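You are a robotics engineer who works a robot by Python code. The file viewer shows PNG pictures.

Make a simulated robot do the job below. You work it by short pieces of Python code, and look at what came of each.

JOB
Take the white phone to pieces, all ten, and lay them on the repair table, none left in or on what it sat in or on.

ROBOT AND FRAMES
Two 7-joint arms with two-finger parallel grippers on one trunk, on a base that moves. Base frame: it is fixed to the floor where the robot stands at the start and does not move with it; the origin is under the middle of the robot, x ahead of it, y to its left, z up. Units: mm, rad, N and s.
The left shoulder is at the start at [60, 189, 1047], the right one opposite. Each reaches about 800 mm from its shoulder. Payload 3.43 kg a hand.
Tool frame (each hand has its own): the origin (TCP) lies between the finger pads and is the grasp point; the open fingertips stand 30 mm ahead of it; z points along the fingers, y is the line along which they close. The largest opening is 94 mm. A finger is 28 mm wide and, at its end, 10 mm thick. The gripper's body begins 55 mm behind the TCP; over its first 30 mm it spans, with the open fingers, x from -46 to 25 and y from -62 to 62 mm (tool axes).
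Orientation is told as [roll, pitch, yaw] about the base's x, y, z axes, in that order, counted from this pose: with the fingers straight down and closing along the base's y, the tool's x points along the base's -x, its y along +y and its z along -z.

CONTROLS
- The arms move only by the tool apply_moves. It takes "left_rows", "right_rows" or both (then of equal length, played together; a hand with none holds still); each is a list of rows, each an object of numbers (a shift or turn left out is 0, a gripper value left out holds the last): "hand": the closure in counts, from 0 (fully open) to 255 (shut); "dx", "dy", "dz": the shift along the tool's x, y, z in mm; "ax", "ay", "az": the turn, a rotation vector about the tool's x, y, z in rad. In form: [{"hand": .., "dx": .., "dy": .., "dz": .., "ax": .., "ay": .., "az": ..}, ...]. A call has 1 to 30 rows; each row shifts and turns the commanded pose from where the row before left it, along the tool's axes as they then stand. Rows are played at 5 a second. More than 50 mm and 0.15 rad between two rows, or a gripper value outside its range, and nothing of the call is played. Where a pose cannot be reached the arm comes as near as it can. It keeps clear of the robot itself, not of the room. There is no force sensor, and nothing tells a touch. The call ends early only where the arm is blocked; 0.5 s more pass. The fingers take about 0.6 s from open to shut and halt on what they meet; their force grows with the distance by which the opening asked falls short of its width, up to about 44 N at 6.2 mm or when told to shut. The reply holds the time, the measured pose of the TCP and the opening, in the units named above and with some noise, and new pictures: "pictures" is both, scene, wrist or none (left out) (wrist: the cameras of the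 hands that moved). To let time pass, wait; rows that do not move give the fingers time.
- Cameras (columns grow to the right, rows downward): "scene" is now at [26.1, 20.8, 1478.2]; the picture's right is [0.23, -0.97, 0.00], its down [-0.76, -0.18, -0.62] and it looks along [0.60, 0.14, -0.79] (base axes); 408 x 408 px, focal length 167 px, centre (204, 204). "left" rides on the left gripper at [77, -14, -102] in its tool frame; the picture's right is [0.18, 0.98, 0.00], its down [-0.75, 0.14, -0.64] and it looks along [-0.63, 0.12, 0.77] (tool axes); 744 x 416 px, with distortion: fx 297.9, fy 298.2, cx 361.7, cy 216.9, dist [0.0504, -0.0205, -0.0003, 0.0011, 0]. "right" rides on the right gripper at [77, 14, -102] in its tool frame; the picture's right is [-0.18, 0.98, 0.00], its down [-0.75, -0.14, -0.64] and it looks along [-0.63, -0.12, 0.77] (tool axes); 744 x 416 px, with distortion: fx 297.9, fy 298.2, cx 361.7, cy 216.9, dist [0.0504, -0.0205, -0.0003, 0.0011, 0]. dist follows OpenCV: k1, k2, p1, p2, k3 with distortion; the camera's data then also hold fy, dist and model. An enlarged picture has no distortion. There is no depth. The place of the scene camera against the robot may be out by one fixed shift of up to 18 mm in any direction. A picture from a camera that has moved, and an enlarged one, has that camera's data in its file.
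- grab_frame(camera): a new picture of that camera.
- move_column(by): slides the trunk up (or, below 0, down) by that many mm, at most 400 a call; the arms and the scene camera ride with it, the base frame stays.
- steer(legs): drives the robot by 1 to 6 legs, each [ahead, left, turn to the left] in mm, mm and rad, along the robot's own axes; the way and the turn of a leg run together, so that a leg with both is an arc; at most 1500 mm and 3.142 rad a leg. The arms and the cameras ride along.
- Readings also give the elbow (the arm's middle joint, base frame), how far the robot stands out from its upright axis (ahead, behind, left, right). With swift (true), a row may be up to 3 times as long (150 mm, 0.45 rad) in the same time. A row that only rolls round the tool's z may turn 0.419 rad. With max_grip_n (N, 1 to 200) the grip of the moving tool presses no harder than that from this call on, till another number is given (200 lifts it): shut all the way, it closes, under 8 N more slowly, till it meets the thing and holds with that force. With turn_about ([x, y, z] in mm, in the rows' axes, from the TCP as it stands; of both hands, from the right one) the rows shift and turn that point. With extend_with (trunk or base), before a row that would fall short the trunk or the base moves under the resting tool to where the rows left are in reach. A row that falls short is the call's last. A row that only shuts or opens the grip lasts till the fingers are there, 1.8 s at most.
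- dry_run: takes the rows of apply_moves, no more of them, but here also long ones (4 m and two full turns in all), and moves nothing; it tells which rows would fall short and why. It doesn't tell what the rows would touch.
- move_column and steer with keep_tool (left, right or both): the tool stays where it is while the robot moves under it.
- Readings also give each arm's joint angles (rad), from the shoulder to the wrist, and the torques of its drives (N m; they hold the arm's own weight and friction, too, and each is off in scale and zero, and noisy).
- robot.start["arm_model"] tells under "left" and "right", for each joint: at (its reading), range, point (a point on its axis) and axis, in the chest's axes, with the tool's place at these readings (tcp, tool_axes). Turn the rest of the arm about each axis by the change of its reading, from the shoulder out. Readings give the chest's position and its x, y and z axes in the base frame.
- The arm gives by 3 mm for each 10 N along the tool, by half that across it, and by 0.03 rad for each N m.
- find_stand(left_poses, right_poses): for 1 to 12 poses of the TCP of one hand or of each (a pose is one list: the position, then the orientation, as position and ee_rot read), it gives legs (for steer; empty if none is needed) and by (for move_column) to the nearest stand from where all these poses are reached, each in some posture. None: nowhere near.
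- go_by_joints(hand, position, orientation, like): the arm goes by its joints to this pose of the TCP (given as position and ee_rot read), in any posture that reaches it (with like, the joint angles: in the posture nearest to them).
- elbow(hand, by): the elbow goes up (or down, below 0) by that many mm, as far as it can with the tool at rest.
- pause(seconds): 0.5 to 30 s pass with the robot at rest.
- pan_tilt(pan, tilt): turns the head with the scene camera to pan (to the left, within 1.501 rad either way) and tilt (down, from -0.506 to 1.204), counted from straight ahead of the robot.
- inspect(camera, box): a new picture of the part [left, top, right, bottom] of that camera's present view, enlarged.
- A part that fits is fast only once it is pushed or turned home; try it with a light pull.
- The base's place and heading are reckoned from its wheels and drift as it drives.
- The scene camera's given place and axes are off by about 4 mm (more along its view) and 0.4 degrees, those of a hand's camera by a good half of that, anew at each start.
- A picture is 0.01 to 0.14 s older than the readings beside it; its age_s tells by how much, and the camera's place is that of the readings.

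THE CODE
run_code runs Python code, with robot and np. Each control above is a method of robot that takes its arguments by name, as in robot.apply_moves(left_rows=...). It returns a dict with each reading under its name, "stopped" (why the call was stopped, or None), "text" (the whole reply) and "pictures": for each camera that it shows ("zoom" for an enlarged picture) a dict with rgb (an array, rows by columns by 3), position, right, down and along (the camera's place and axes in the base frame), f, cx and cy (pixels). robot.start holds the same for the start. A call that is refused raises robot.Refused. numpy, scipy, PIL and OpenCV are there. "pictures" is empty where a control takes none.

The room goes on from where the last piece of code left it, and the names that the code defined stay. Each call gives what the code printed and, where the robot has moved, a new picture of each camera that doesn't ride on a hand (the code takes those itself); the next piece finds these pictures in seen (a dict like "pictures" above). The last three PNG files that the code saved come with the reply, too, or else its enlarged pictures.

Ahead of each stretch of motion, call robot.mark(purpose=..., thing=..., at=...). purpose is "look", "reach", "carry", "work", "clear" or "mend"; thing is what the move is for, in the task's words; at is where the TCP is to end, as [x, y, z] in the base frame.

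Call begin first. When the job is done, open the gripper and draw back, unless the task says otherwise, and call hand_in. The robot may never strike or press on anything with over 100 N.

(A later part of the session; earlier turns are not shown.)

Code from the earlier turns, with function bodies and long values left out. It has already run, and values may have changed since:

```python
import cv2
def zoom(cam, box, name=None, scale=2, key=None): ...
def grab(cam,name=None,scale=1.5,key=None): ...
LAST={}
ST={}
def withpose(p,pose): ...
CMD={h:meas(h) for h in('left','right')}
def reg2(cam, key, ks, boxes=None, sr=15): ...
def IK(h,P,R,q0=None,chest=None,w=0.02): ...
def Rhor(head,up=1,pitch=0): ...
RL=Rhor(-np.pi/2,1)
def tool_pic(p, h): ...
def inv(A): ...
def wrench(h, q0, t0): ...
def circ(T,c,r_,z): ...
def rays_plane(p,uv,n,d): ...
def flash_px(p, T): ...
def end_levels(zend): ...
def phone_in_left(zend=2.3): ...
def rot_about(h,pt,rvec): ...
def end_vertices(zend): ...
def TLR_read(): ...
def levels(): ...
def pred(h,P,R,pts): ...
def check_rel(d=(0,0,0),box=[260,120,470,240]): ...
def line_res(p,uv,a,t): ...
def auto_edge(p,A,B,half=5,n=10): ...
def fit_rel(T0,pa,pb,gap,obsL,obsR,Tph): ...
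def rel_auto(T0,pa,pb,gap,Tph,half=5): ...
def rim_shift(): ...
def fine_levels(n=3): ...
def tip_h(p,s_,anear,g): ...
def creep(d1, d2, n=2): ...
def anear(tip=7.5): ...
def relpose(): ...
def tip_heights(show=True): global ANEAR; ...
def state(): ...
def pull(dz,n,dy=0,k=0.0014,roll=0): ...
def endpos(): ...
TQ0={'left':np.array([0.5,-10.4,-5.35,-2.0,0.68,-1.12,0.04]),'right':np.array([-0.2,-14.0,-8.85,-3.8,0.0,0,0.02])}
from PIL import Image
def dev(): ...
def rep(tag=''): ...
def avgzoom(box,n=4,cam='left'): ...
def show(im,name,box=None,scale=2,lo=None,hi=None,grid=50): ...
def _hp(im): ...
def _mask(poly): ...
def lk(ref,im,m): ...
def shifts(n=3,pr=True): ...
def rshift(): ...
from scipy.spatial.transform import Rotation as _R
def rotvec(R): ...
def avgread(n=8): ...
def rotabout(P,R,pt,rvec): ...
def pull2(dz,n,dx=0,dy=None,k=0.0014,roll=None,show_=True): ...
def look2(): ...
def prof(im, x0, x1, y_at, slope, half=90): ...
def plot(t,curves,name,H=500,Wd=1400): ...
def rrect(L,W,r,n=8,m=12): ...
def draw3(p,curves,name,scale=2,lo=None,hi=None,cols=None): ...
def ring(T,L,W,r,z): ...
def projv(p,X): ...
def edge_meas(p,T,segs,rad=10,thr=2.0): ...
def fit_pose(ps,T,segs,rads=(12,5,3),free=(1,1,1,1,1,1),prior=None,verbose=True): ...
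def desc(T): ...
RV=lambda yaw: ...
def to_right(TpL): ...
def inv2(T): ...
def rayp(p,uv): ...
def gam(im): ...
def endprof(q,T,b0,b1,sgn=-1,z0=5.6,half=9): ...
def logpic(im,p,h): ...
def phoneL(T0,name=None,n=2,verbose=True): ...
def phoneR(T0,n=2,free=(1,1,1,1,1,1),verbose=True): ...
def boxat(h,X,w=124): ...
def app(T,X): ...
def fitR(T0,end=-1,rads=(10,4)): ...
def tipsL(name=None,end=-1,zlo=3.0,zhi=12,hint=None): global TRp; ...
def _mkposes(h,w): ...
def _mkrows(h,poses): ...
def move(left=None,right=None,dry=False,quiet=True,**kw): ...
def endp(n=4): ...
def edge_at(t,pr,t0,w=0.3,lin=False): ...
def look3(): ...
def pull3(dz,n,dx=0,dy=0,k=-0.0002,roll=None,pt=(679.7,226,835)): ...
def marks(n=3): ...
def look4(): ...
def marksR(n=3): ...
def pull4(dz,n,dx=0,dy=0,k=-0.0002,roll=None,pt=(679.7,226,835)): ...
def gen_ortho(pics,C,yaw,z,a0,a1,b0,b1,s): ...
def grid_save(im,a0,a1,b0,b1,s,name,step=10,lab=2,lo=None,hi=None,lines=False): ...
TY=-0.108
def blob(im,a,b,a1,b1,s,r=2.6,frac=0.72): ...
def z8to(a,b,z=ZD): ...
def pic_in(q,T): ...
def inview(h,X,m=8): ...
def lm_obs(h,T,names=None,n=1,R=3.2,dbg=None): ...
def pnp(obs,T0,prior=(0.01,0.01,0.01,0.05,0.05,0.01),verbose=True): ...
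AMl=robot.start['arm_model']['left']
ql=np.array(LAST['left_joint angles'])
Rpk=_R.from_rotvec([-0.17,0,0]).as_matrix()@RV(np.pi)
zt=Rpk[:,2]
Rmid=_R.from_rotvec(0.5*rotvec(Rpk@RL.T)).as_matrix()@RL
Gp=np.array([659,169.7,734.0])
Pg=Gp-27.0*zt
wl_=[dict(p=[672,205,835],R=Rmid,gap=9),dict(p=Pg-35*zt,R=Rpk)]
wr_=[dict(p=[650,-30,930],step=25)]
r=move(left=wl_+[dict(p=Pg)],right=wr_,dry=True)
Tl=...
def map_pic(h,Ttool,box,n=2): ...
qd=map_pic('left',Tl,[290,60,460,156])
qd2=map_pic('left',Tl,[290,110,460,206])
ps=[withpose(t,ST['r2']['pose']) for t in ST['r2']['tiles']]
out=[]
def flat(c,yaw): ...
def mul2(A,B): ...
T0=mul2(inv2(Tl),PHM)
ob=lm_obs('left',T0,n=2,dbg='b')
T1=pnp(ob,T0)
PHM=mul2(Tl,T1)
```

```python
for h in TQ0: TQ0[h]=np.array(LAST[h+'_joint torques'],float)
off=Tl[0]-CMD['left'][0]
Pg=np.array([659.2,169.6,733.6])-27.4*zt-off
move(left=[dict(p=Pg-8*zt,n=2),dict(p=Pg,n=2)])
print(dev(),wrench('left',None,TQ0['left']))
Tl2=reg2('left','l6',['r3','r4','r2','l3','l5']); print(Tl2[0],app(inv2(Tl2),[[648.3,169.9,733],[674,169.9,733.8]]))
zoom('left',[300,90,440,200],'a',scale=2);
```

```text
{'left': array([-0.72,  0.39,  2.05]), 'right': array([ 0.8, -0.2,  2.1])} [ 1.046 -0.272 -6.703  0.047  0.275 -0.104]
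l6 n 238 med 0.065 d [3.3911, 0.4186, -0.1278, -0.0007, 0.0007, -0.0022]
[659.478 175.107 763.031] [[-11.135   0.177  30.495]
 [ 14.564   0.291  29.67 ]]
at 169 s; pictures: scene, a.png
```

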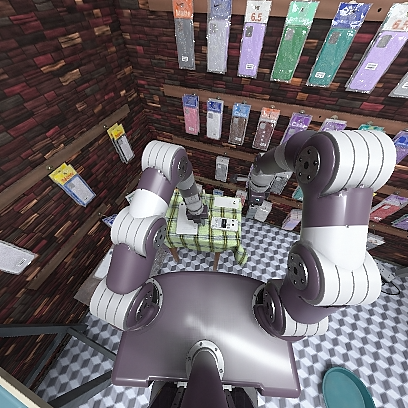

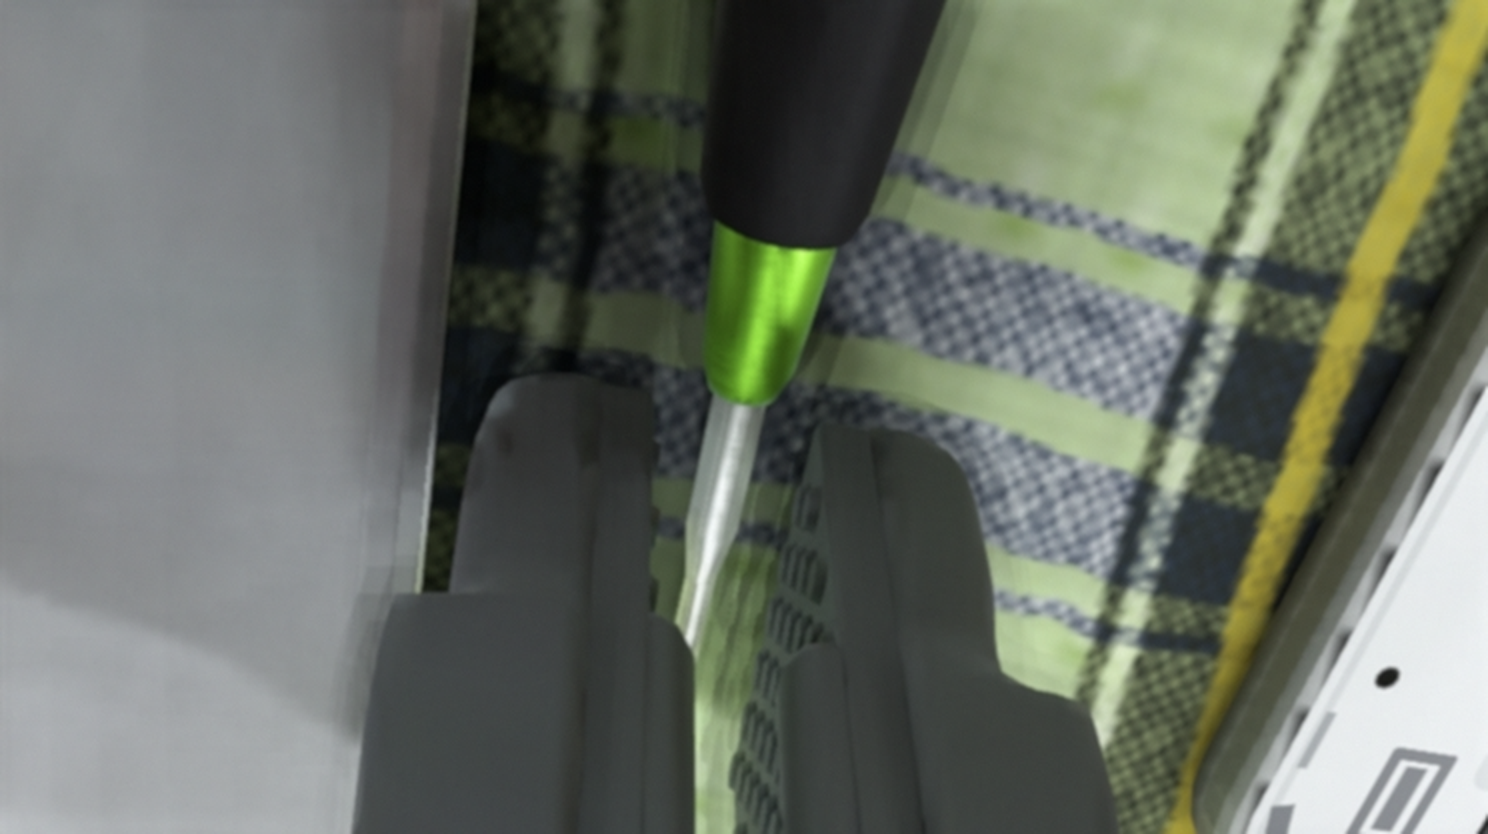

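```python
move(left=[dict(d=[0,0,0.8],n=1,gap=0),dict(d=[0,0,0],n=3)],max_grip_n=30); print(LAST['left_finger_gap'])
robot.mark(purpose='carry',thing='screwdriver',at=[660,215,830])
move(left=[dict(d=[0,2,12],n=2),dict(d=[0,4,25],n=1)]); print(LAST['left_finger_gap'],dev())
zoom('left',[270,0,500,200],'a',scale=2); zoom('scene',[180,185,230,235],'b',scale=2);
```

```text
1.9
1.5 {'left': array([ 0.58,  1.49, -1.45]), 'right': array([ 1.7, -0.5,  1.8])}
at 172 s; pictures: scene, a.png, b.png
```

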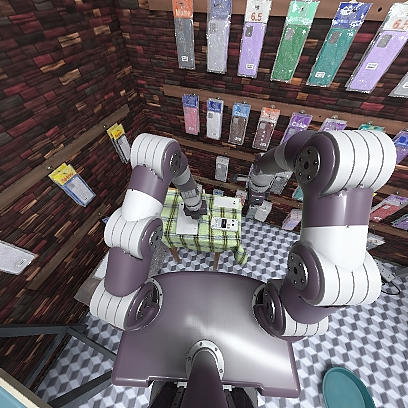

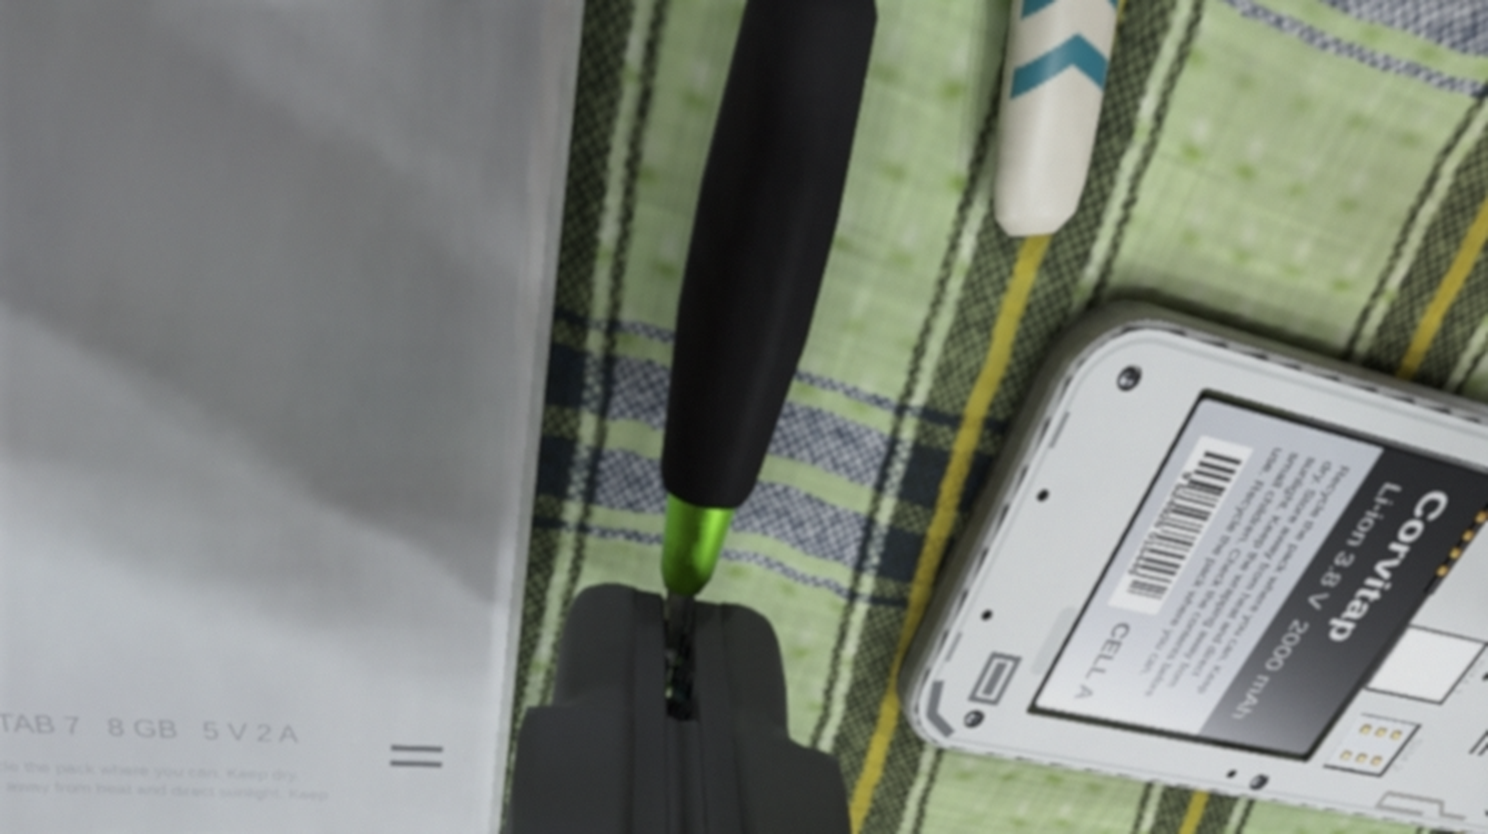

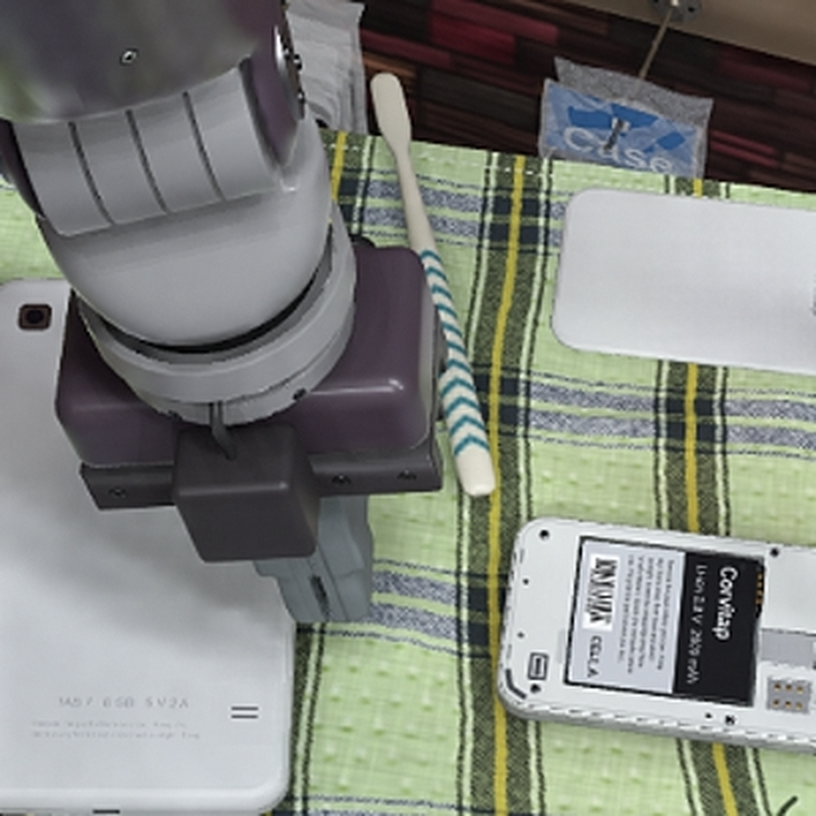

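```python
Ph=np.array([665,205,815.])
Rmid=_R.from_rotvec(0.5*rotvec(RL@CMD['left'][1].T)).as_matrix()@CMD['left'][1]
wl_=[dict(p=[662,200,830],R=Rmid),dict(p=Ph,R=RL)]
wr_=[dict(d=[0,0,0],n=4,gap=34),dict(p=[655,20,1000],n=7),dict(p=[660,70,1010],n=4)]
r=move(left=wl_,right=wr_,dry=True)
if 'every row' in r['text']:
    move(left=wl_,right=wr_); print(LAST['left_finger_gap'],dev())
    zoom('left',[270,0,500,200],'a',scale=2); zoom('scene',[150,140,250,240],'b',scale=2)
    move(right=[dict(p=[665,175,995],R=RV(-np.pi/2),step=30)],dry=True)
```

```text
right hand would fall short: row 14 (row 14: joint 6 at its end (1 is at the shoulder); short by 7.0 mm and 0.0 rad; the last pose is in reach with the trunk moved by 50.0 mm; with extend_with the robot looks for a place from which the rows are in reach)
at 172 s; pictures: scene
```

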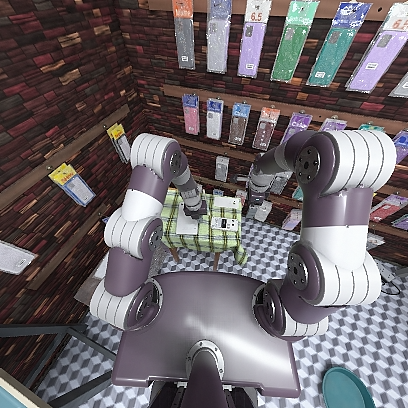

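```python
th=0.45
RLh=_R.from_rotvec([th,0,0]).as_matrix()@RL; print(RLh[:,2])
Ph=np.array([665,215,785.]); ax_=RLh[:,0]
capend=Ph+RLh@np.array([120.5,0,27]); print(capend)
RRh=_R.from_rotvec([th,0,0]).as_matrix()@RV(-np.pi/2); print(RRh[:,2],ax_)
Rmid=_R.from_rotvec(0.5*rotvec(RLh@CMD['left'][1].T)).as_matrix()@CMD['left'][1]
wl_=[dict(p=[662,200,805],R=Rmid),dict(p=Ph,R=RLh)]
wr_=[dict(d=[0,0,0],n=5,gap=34),dict(p=capend+110*ax_+np.array([0,-30,-15]),R=RRh,n=7),dict(p=capend+52*ax_,n=3)]
r=move(left=wl_,right=wr_,dry=True); print(len(_mkposes('left',wl_)),len(_mkposes('right',wr_)))
```

```text
[ 0.    -0.9   -0.435]
[665.    138.275 881.76 ]
[ 0.     0.435 -0.9  ] [ 0.    -0.435  0.9  ]
every row is in reach
14 15
at 172 s; pictures: scene
```

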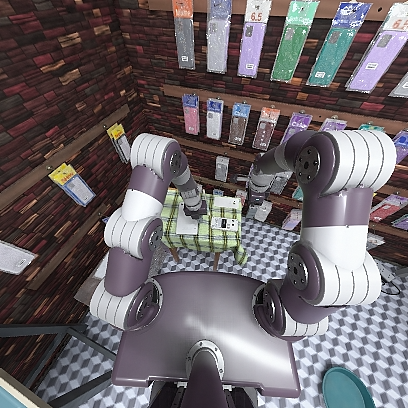

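```python
robot.mark(purpose='carry',thing='screwdriver',at=list(Ph))
move(left=wl_,right=wr_); print(LAST['left_finger_gap'],LAST['right_finger_gap'],dev())
grab('right','a',2); zoom('left',[270,0,500,200],'b',scale=2); zoom('scene',[160,160,250,240],'c',scale=2);
```

```text
1.5 33.8 {'left': array([-0.1, -0.9,  0.4]), 'right': array([ 2.1 , -0.96,  0.22])}
at 176 s; pictures: scene, a.png, b.png, c.png
```

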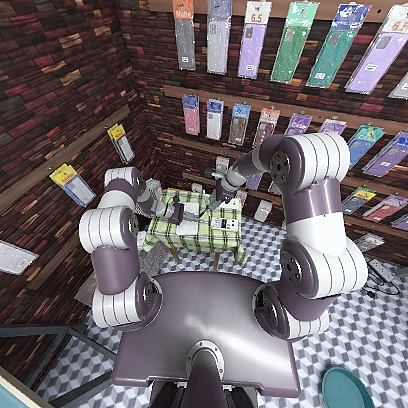

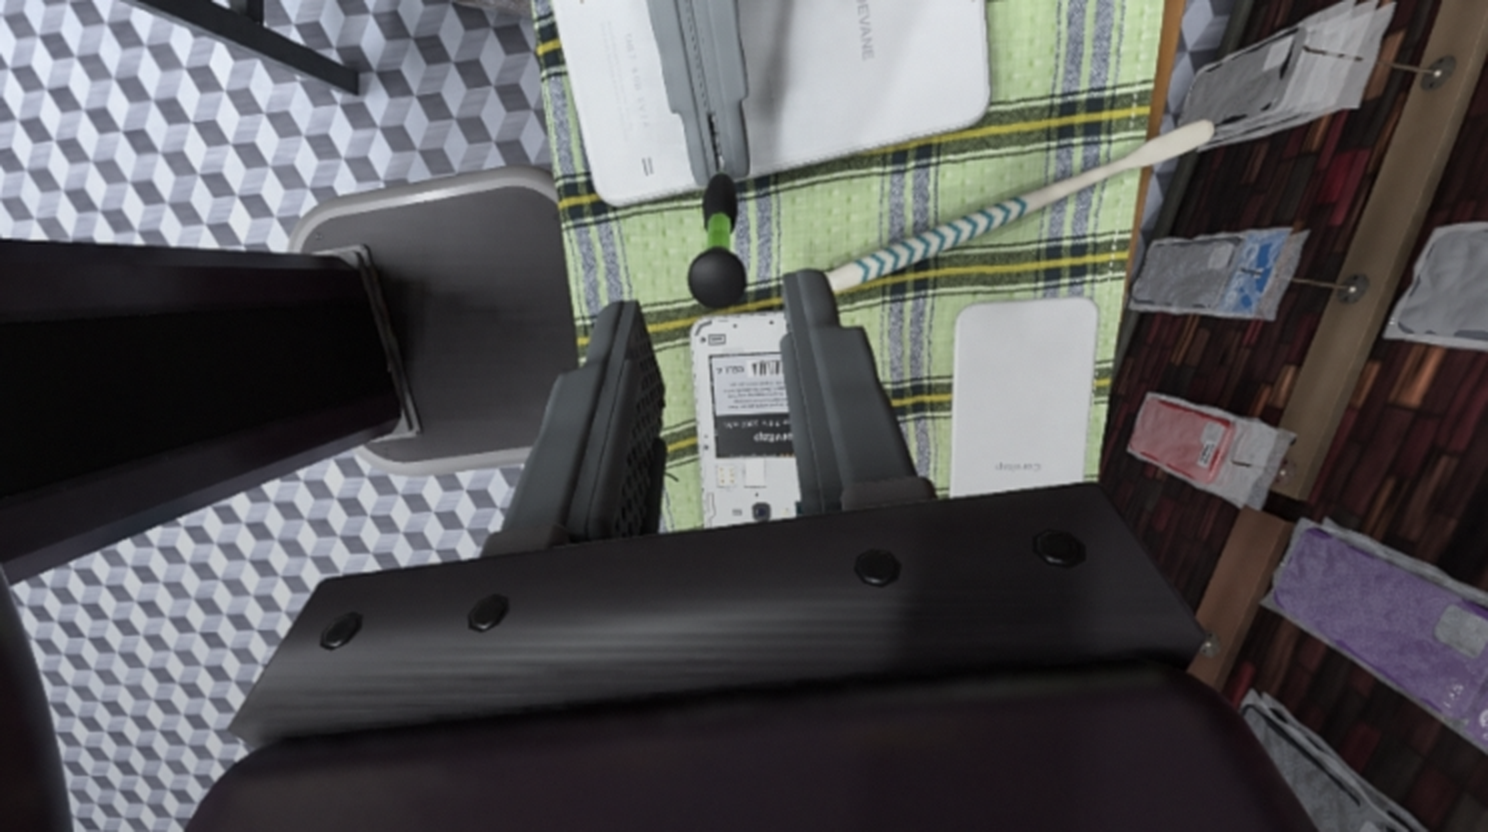

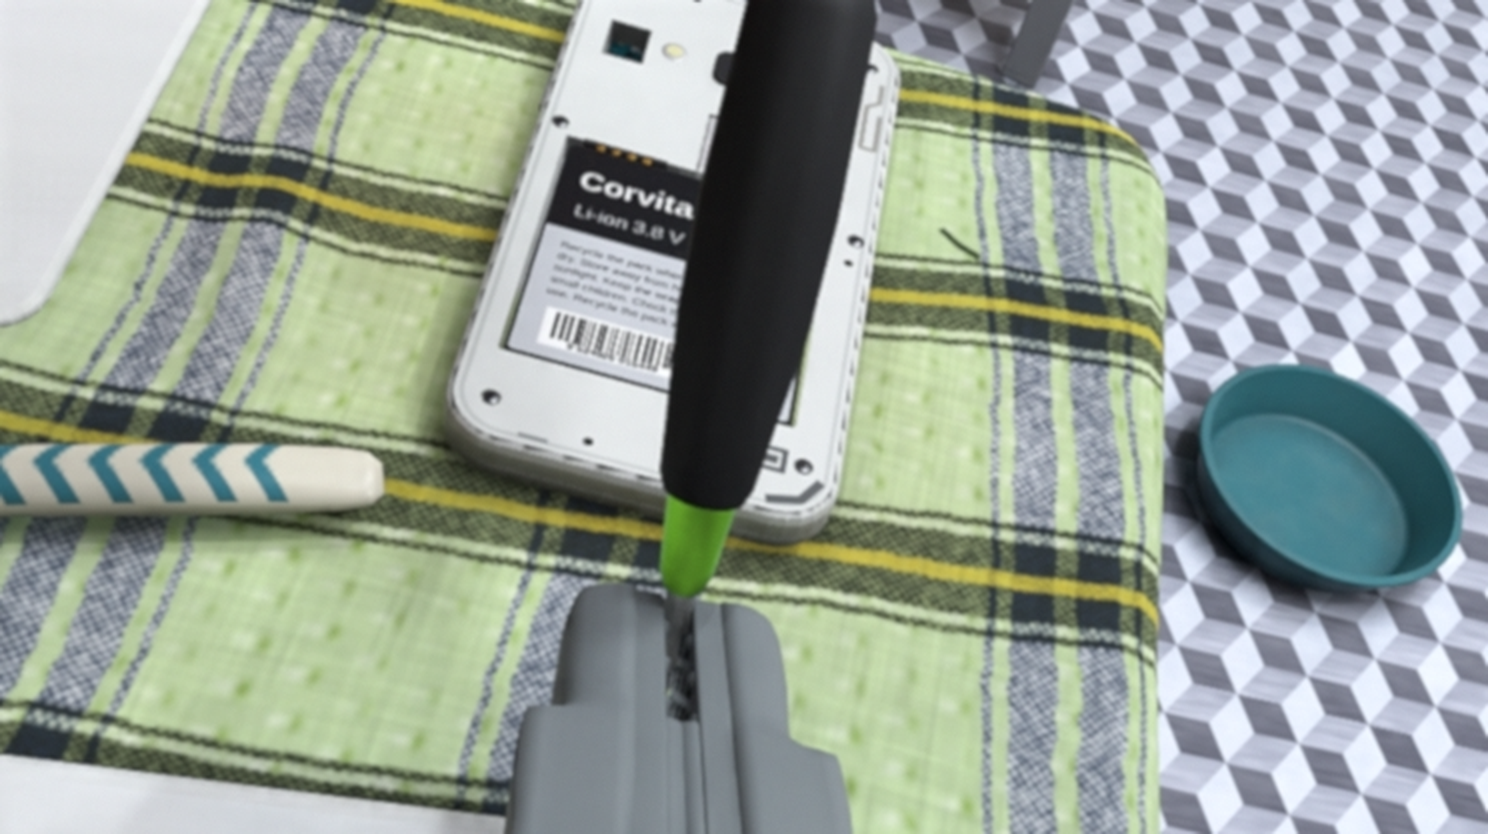

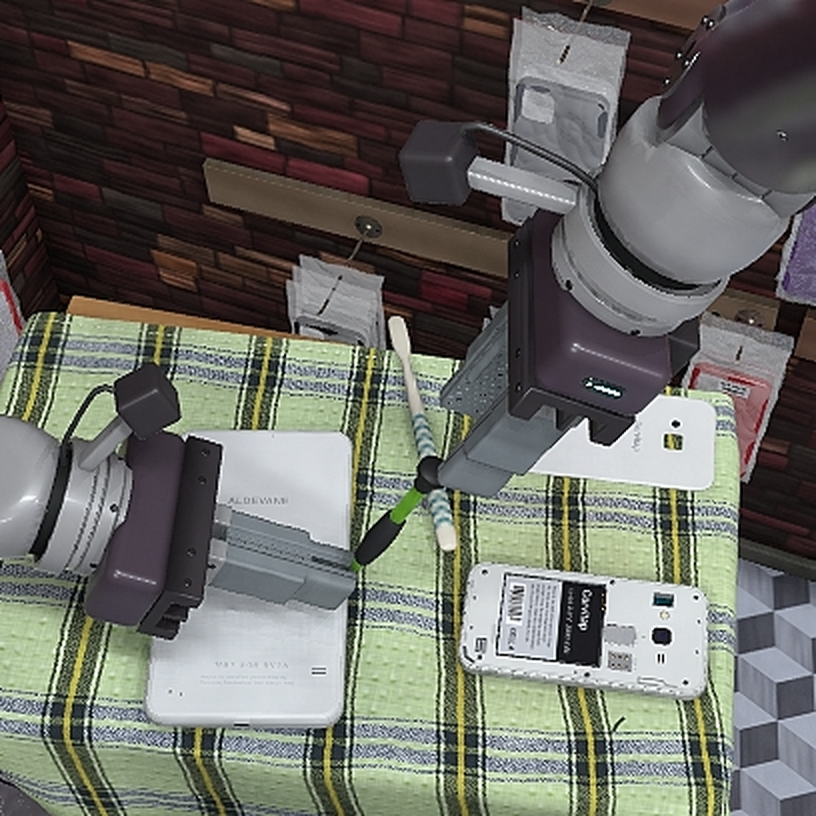

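```python
def unroll(q,P0,ax,s0,s1,rmax=11,sc=10):
    """picture of the plane through the axis that faces the camera; q in the same frame as P0"""
    ss=np.arange(s0,s1,1/sc); rr=np.arange(-rmax,rmax,1/sc)+0.5/sc
    C=P0+ss[:,None]*ax; n=np.cross(ax,C-np.array(q['position'])); n/=np.linalg.norm(n,axis=1)[:,None]
    X=C[:,None,:]+rr[None,:,None]*n[:,None,:]; uv=projv(q,X); H,W=q['rgb'].shape[:2]
    ok=(uv[...,0]>1)&(uv[...,0]<W-1)&(uv[...,1]>1)&(uv[...,1]<H-1)
    im=cv2.remap(q['rgb'].astype(np.float32),(uv[...,0]-.5).astype(np.float32),(uv[...,1]-.5).astype(np.float32),cv2.INTER_CUBIC); im[~ok]=0
    return im,ok
def unroll_multi(qs,P0,ax,s0,s1,rmax=11,sc=10):
    out=None
    for q in sorted(qs,key=lambda q:q['f']):
        im,ok=unroll(q,P0,ax,s0,s1,rmax,sc)
        if out is None: out=im
        else: out[ok]=im[ok]
    return out
def strip_save(ims,s0,s1,name,rmax=11,sc=10,gain=1.0):
    rows=[]
    for im in ims:
        o=np.ascontiguousarray(np.clip(255*(np.clip(im*gain,0,255)/255)**0.7,0,255).astype(np.uint8).transpose(1,0,2))
        for s in range(int(np.ceil(s0/5))*5,int(s1),5):
            x=int((s-s0)*sc); cv2.line(o,(x,0),(x,8),(255,0,0),1)
            if s%10==0: cv2.putText(o,str(s),(x-10,22),0,0.45,(255,0,0),1,cv2.LINE_AA)
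        for r_ in range(-10,11,2):
            y=int((r_+rmax)*sc)
            for x in range(0,o.shape[1],100): cv2.line(o,(x,y),(x+(14 if r_==0 else 5),y),(255,255,0) if r_ else (255,0,0),1)
        rows.append(o)
    Image.fromarray(np.vstack(rows)).save(name+'.png')
Pt0=np.array([648.3,169.9,733.0]); axt=np.array([779,170.9,737.2])-Pt0; axt/=np.linalg.norm(axt)
ims=[unroll_multi([withpose(t,ST[k]['pose']) for t in ST[k]['tiles']],Pt0,axt,-5,140) for k in ('r2','l2','l5')]
strip_save(ims,-5,140,'a')
```

```text
at 176 s; pictures: a.png
```

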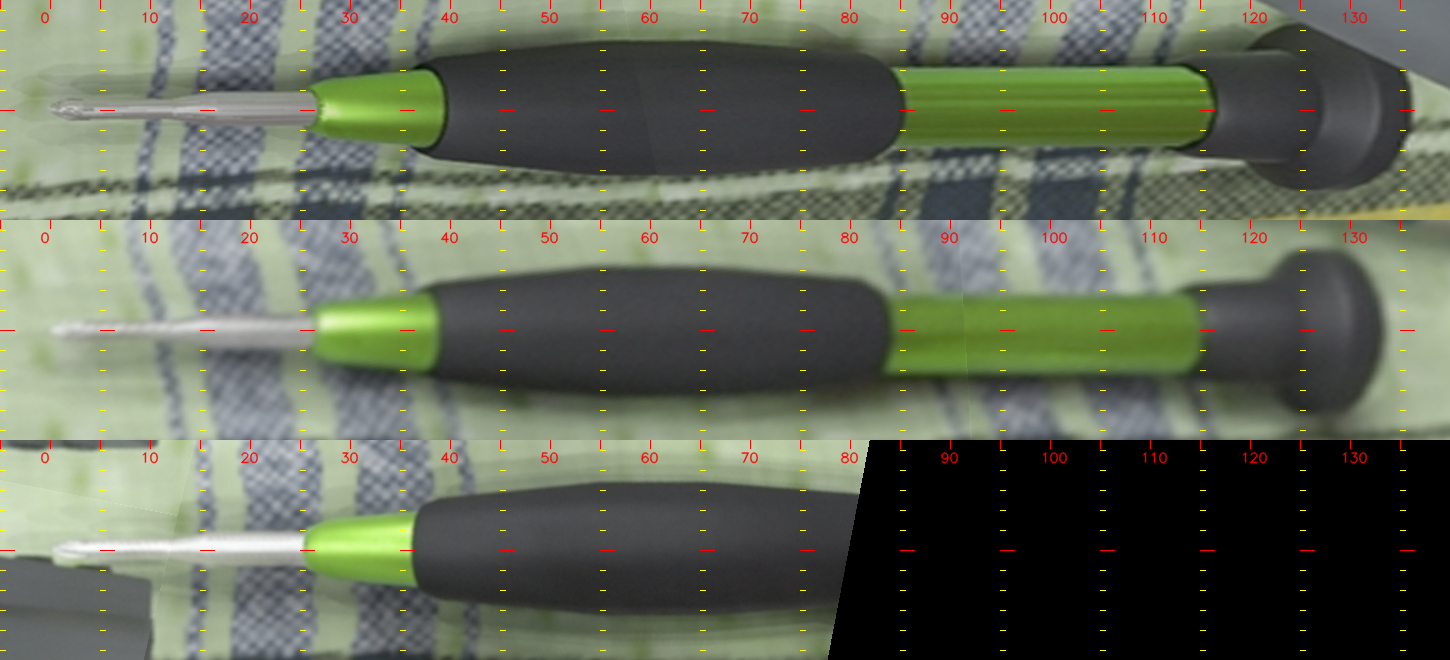

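```python
DS=np.array([0,2,11,14,25.9,26,30,37,37.1,40,47,55,65,73,80,83,83.1,113,113.1,121,123,125,128,130,131.5,132.2]); DR=np.array([.2,1,1,1.6,1.6,2.4,3.3,3.9,4.4,5.2,6.05,6.6,6.65,6.15,5.45,4.3,3.9,3.9,4.3,5.1,7.2,8,8,6.8,3.5,0.1])
def draw_driver(q,P0,ax,name,scale=2,gain=1.0):
    e1=np.cross(ax,[0.3,0.9,0.1]); e1/=np.linalg.norm(e1); e2=np.cross(ax,e1); tt=np.linspace(0,2*np.pi,40)
    H,W=q['rgb'].shape[:2]; m=np.zeros((H*scale,W*scale),np.uint8); prev=None
    for s,r_ in zip(DS,DR):
        c=projv(q,P0+s*ax+r_*(np.cos(tt)[:,None]*e1+np.sin(tt)[:,None]*e2))*scale-.5
        if prev is not None: cv2.fillConvexPoly(m,cv2.convexHull(np.clip(np.vstack([prev,c])*16,-1e6,1e6).astype(np.int32)),255,cv2.LINE_8,4)
        prev=c
    im=cv2.resize(np.clip(255*(np.clip(q['rgb']*gain,0,255)/255)**0.7,0,255).astype(np.uint8),None,fx=scale,fy=scale,interpolation=cv2.INTER_CUBIC)
    im[cv2.Canny(m,50,100)>0]=(255,0,0)
    if name: Image.fromarray(im).save(name+'.png')
    return im
Tl=reg2('left','l7',['r3','r4','r2','l3','l5','l6']); Tr=reg2('right','r13',['r3','r4','r2','l3','l5','l6'])
for h,T_ in (('left',Tl),('right',Tr)):
    T0=mul2(inv2(T_),PHM); ob=lm_obs(h,T0); 
    if len(ob)>3: T1=pnp(ob,T0,prior=(.01,.01,.01,1,1,1)); print(h,(mul2(T_,T1)[0]-PHM[0]))
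im,p=avgzoom([270,0,500,200],3,'left'); qLd=tool_pic(p,'left'); qLd['rgb']=im
im,p=avgzoom([290,70,450,160],3,'right'); qRd=tool_pic(p,'right'); qRd['rgb']=im
PtL=np.array([-11.1,0,30.3]); axL=np.array([1,0,-0.032]); axL/=np.linalg.norm(axL)
draw_driver(qLd,PtL,axL,'a'); TRL=mul2(inv2(Tr),Tl); PtR=app(TRL,PtL); axR=TRL[1]@axL; print(PtR,axR,PtR+132*axR); draw_driver(qRd,PtR,axR,'b');
```

```text
l7 n 416 med 0.096 d [1.616, 1.4466, 0.1025, 0.0001, -0.0001, -0.0001]
r13 n 217 med 0.107 d [1.3275, 0.6638, 0.2999, -0.0002, -0.0011, -0.0007]
pnp {'s_ml': 0.0, 's_mr': 0.0, 's_bl': 0.1, 's_br': 0.1, 'h4': 0.1, 'h5': 0.1}
left [ 0.018 -0.232 -0.115]
pnp {'s_mr': 0.1, 's_br': 0.3, 'h3': 0.2, 'h4': 0.2, 'h5': 0.2, 'h6': 0.3}
right [0.206 0.205 0.242]
[ -2.65    0.457 185.706] [ 0.03  -0.006 -1.   ] [ 1.356 -0.294 53.769]
at 176 s; pictures: a.png, b.png
```

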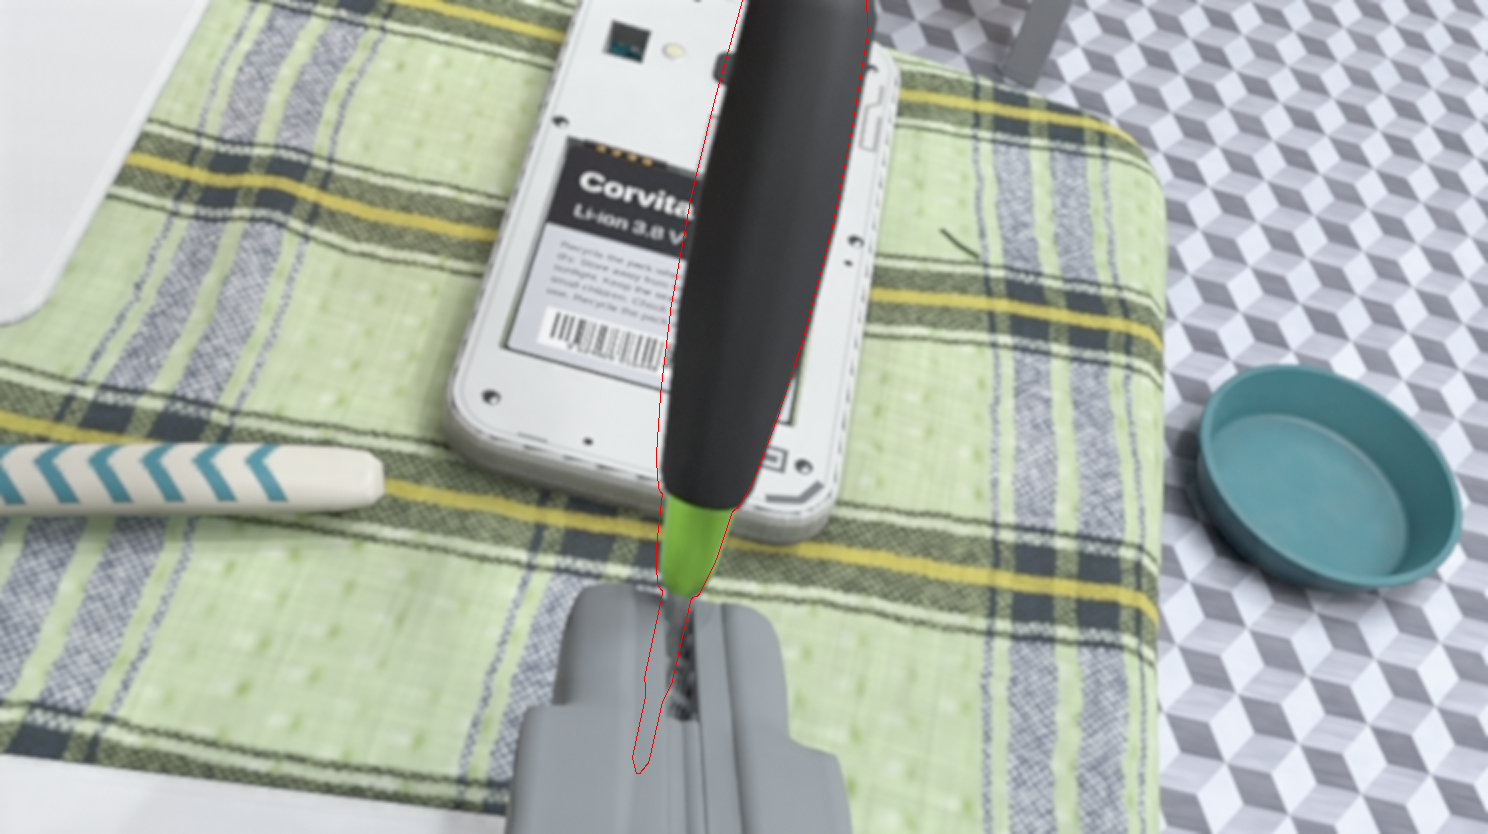

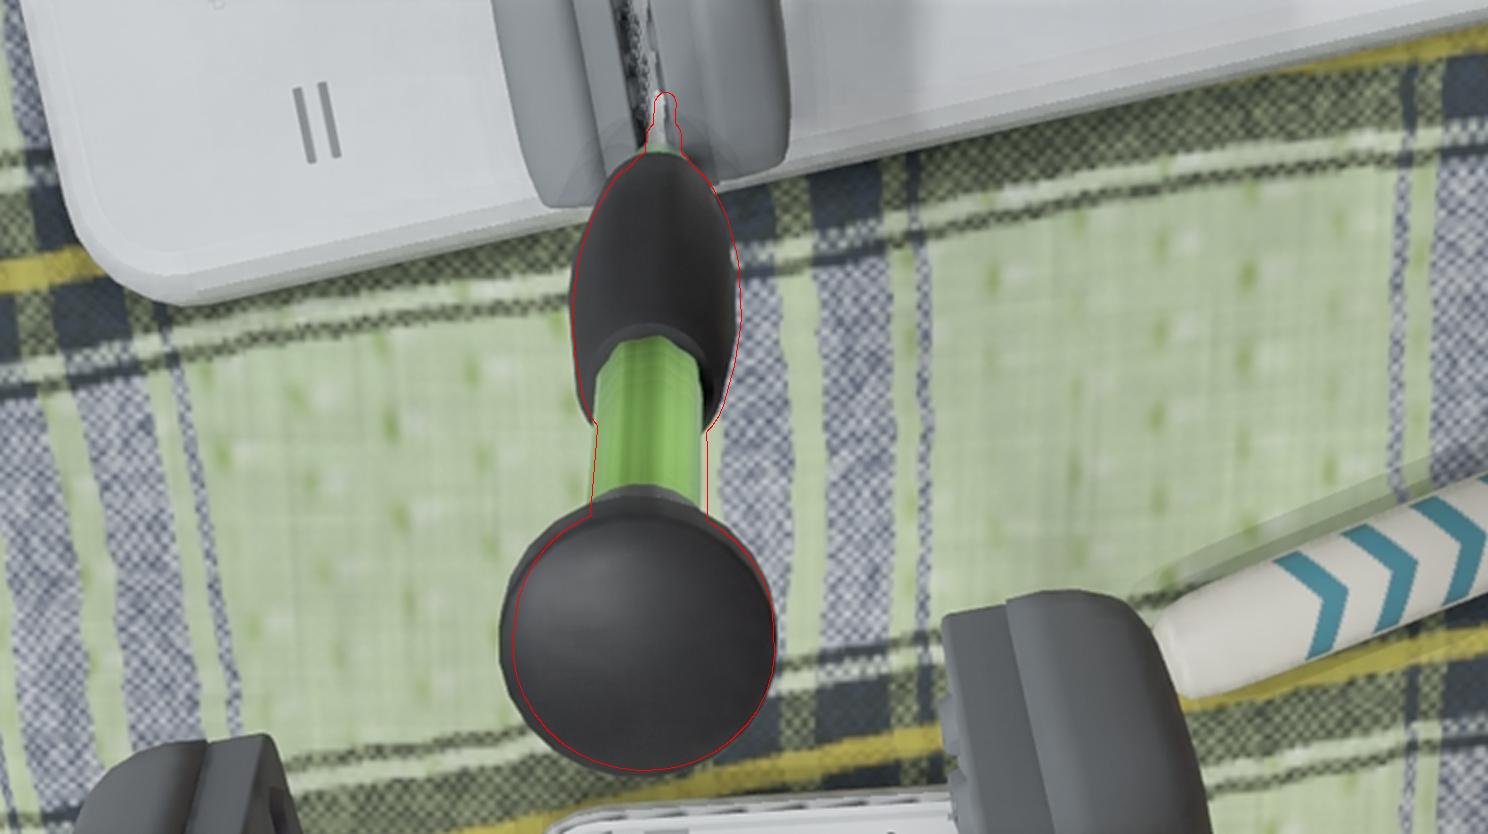

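```python
DR[20:24]=[7.6,8.4,8.4,7.2]
tipR=np.array([-2.65,0.2,185.7]); capR=np.array([1.7,-0.7,53.8]); zc=(tipR-capR)/np.linalg.norm(tipR-capR)
def frame_from(z,xhint):
    x=np.array(xhint,float)-z*(z@xhint); x/=np.linalg.norm(x); return np.stack([x,np.cross(z,x),z],1)
Trel=(capR+46*zc,frame_from(zc,[1,0,0])); Tg=mul2(CMD['right'],Trel); zb=Tg[1][:,2]
robot.mark(purpose='reach',thing='screwdriver',at=list(Tg[0]))
move(right=[dict(p=Tg[0]-80*zb,R=Tg[1],n=1,gap=27),dict(p=Tg[0]-8*zb,step=25),dict(p=Tg[0],n=1)]); print(dev(),LAST['right_finger_gap'])
Tl=reg2('left','l8',['r3','r4','r2','l3','l5','l7']); Tr=reg2('right','r14',['r3','r4','r2','l3','l5','l7','r13'])
PtL=np.array([-11.1,0.25,30.3]); TRL=mul2(inv2(Tr),Tl); PtR=app(TRL,PtL); axR=TRL[1]@axL; print(PtR,axR,PtR+132*axR)
im,p=avgzoom([250,90,500,270],3,'right'); qRd=tool_pic(p,'right'); qRd['rgb']=im; draw_driver(qRd,PtR,axR,'a',gain=1.3)
zoom('scene',[175,175,230,225],'c',scale=2); zoom('left',[270,0,500,200],'b',scale=2);
```

```text
{'left': array([-0.3, -0.7,  0.5]), 'right': array([-1.21, -0.12,  2.18])} 26.7
l8 n 636 med 0.042 d [1.6429, 1.4313, 0.0441, 0.0001, -0.0, -0.0001]
r14 n 447 med 0.069 d [2.0139, 0.2831, -0.3515, -0.0006, -0.0006, 0.0007]
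[-0.693  0.192 86.263] [-0.003  0.004 -1.   ] [ -1.09    0.719 -45.735]
at 178 s; pictures: scene, a.png, c.png, b.png
```

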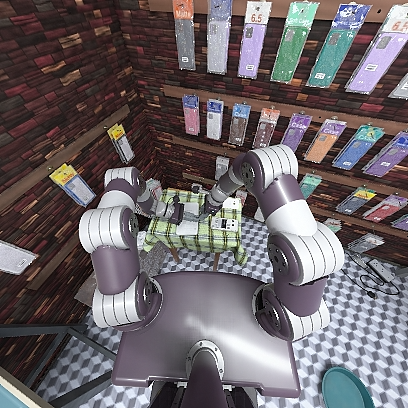

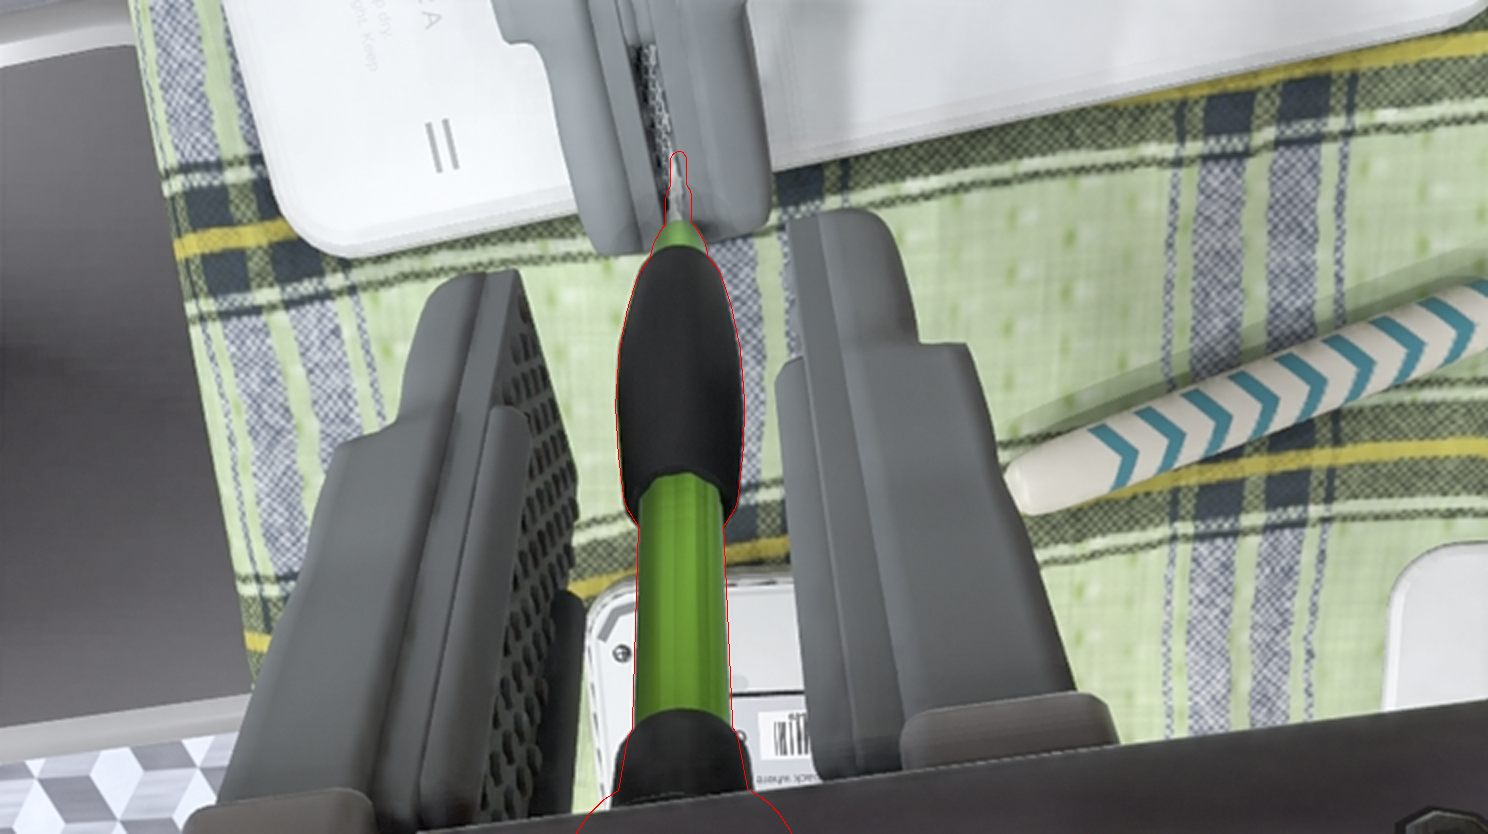

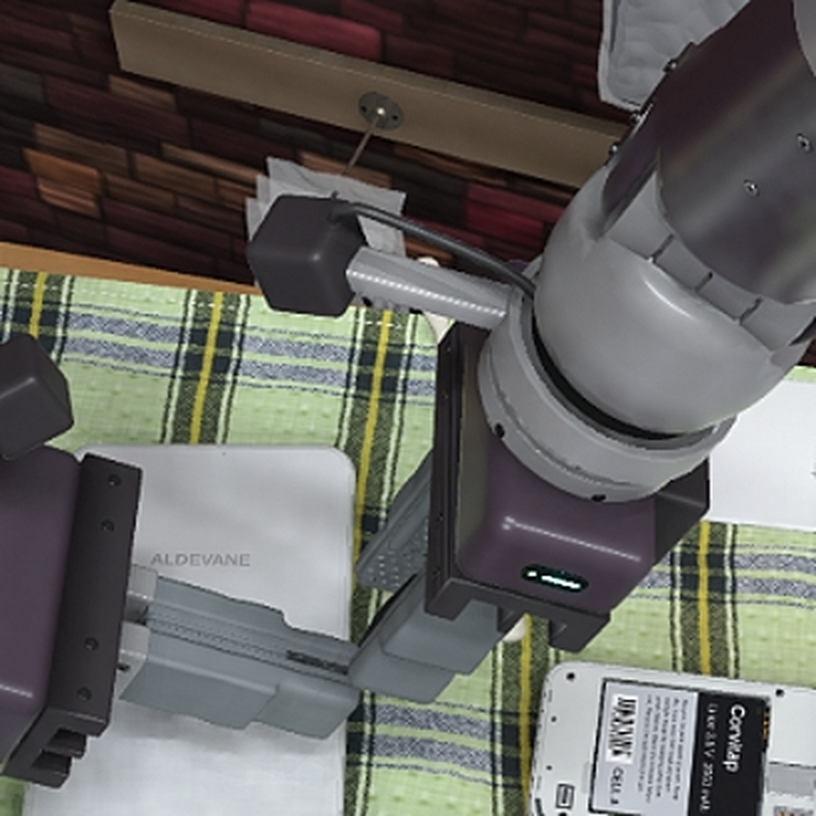

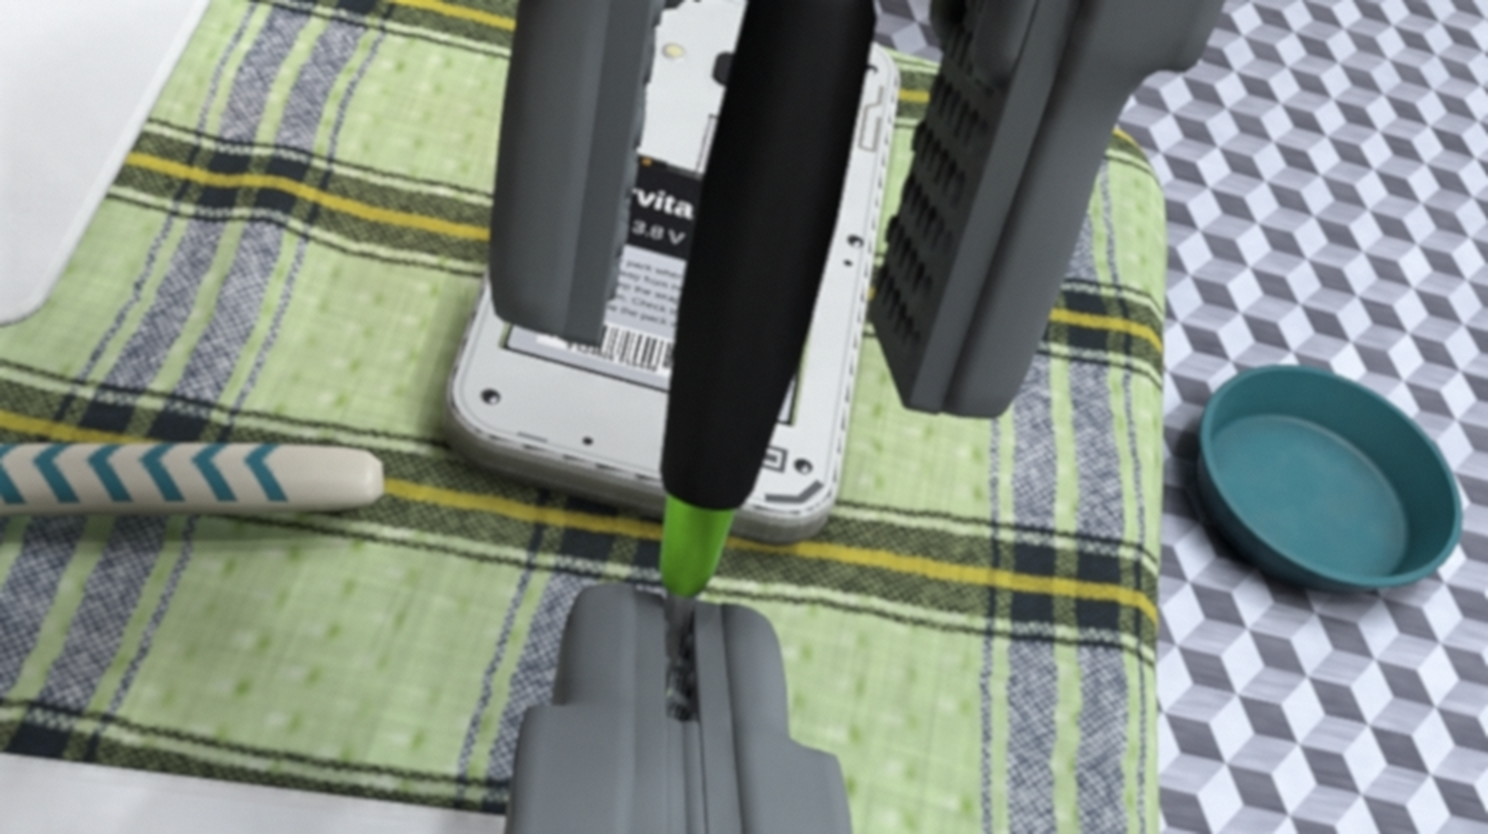

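```python
pl=grab('left','a',1.5); pr=grab('right','b',1.5); ps=grab('scene','c',2.5)
```

```text
at 178 s; pictures: a.png, b.png, c.png
```

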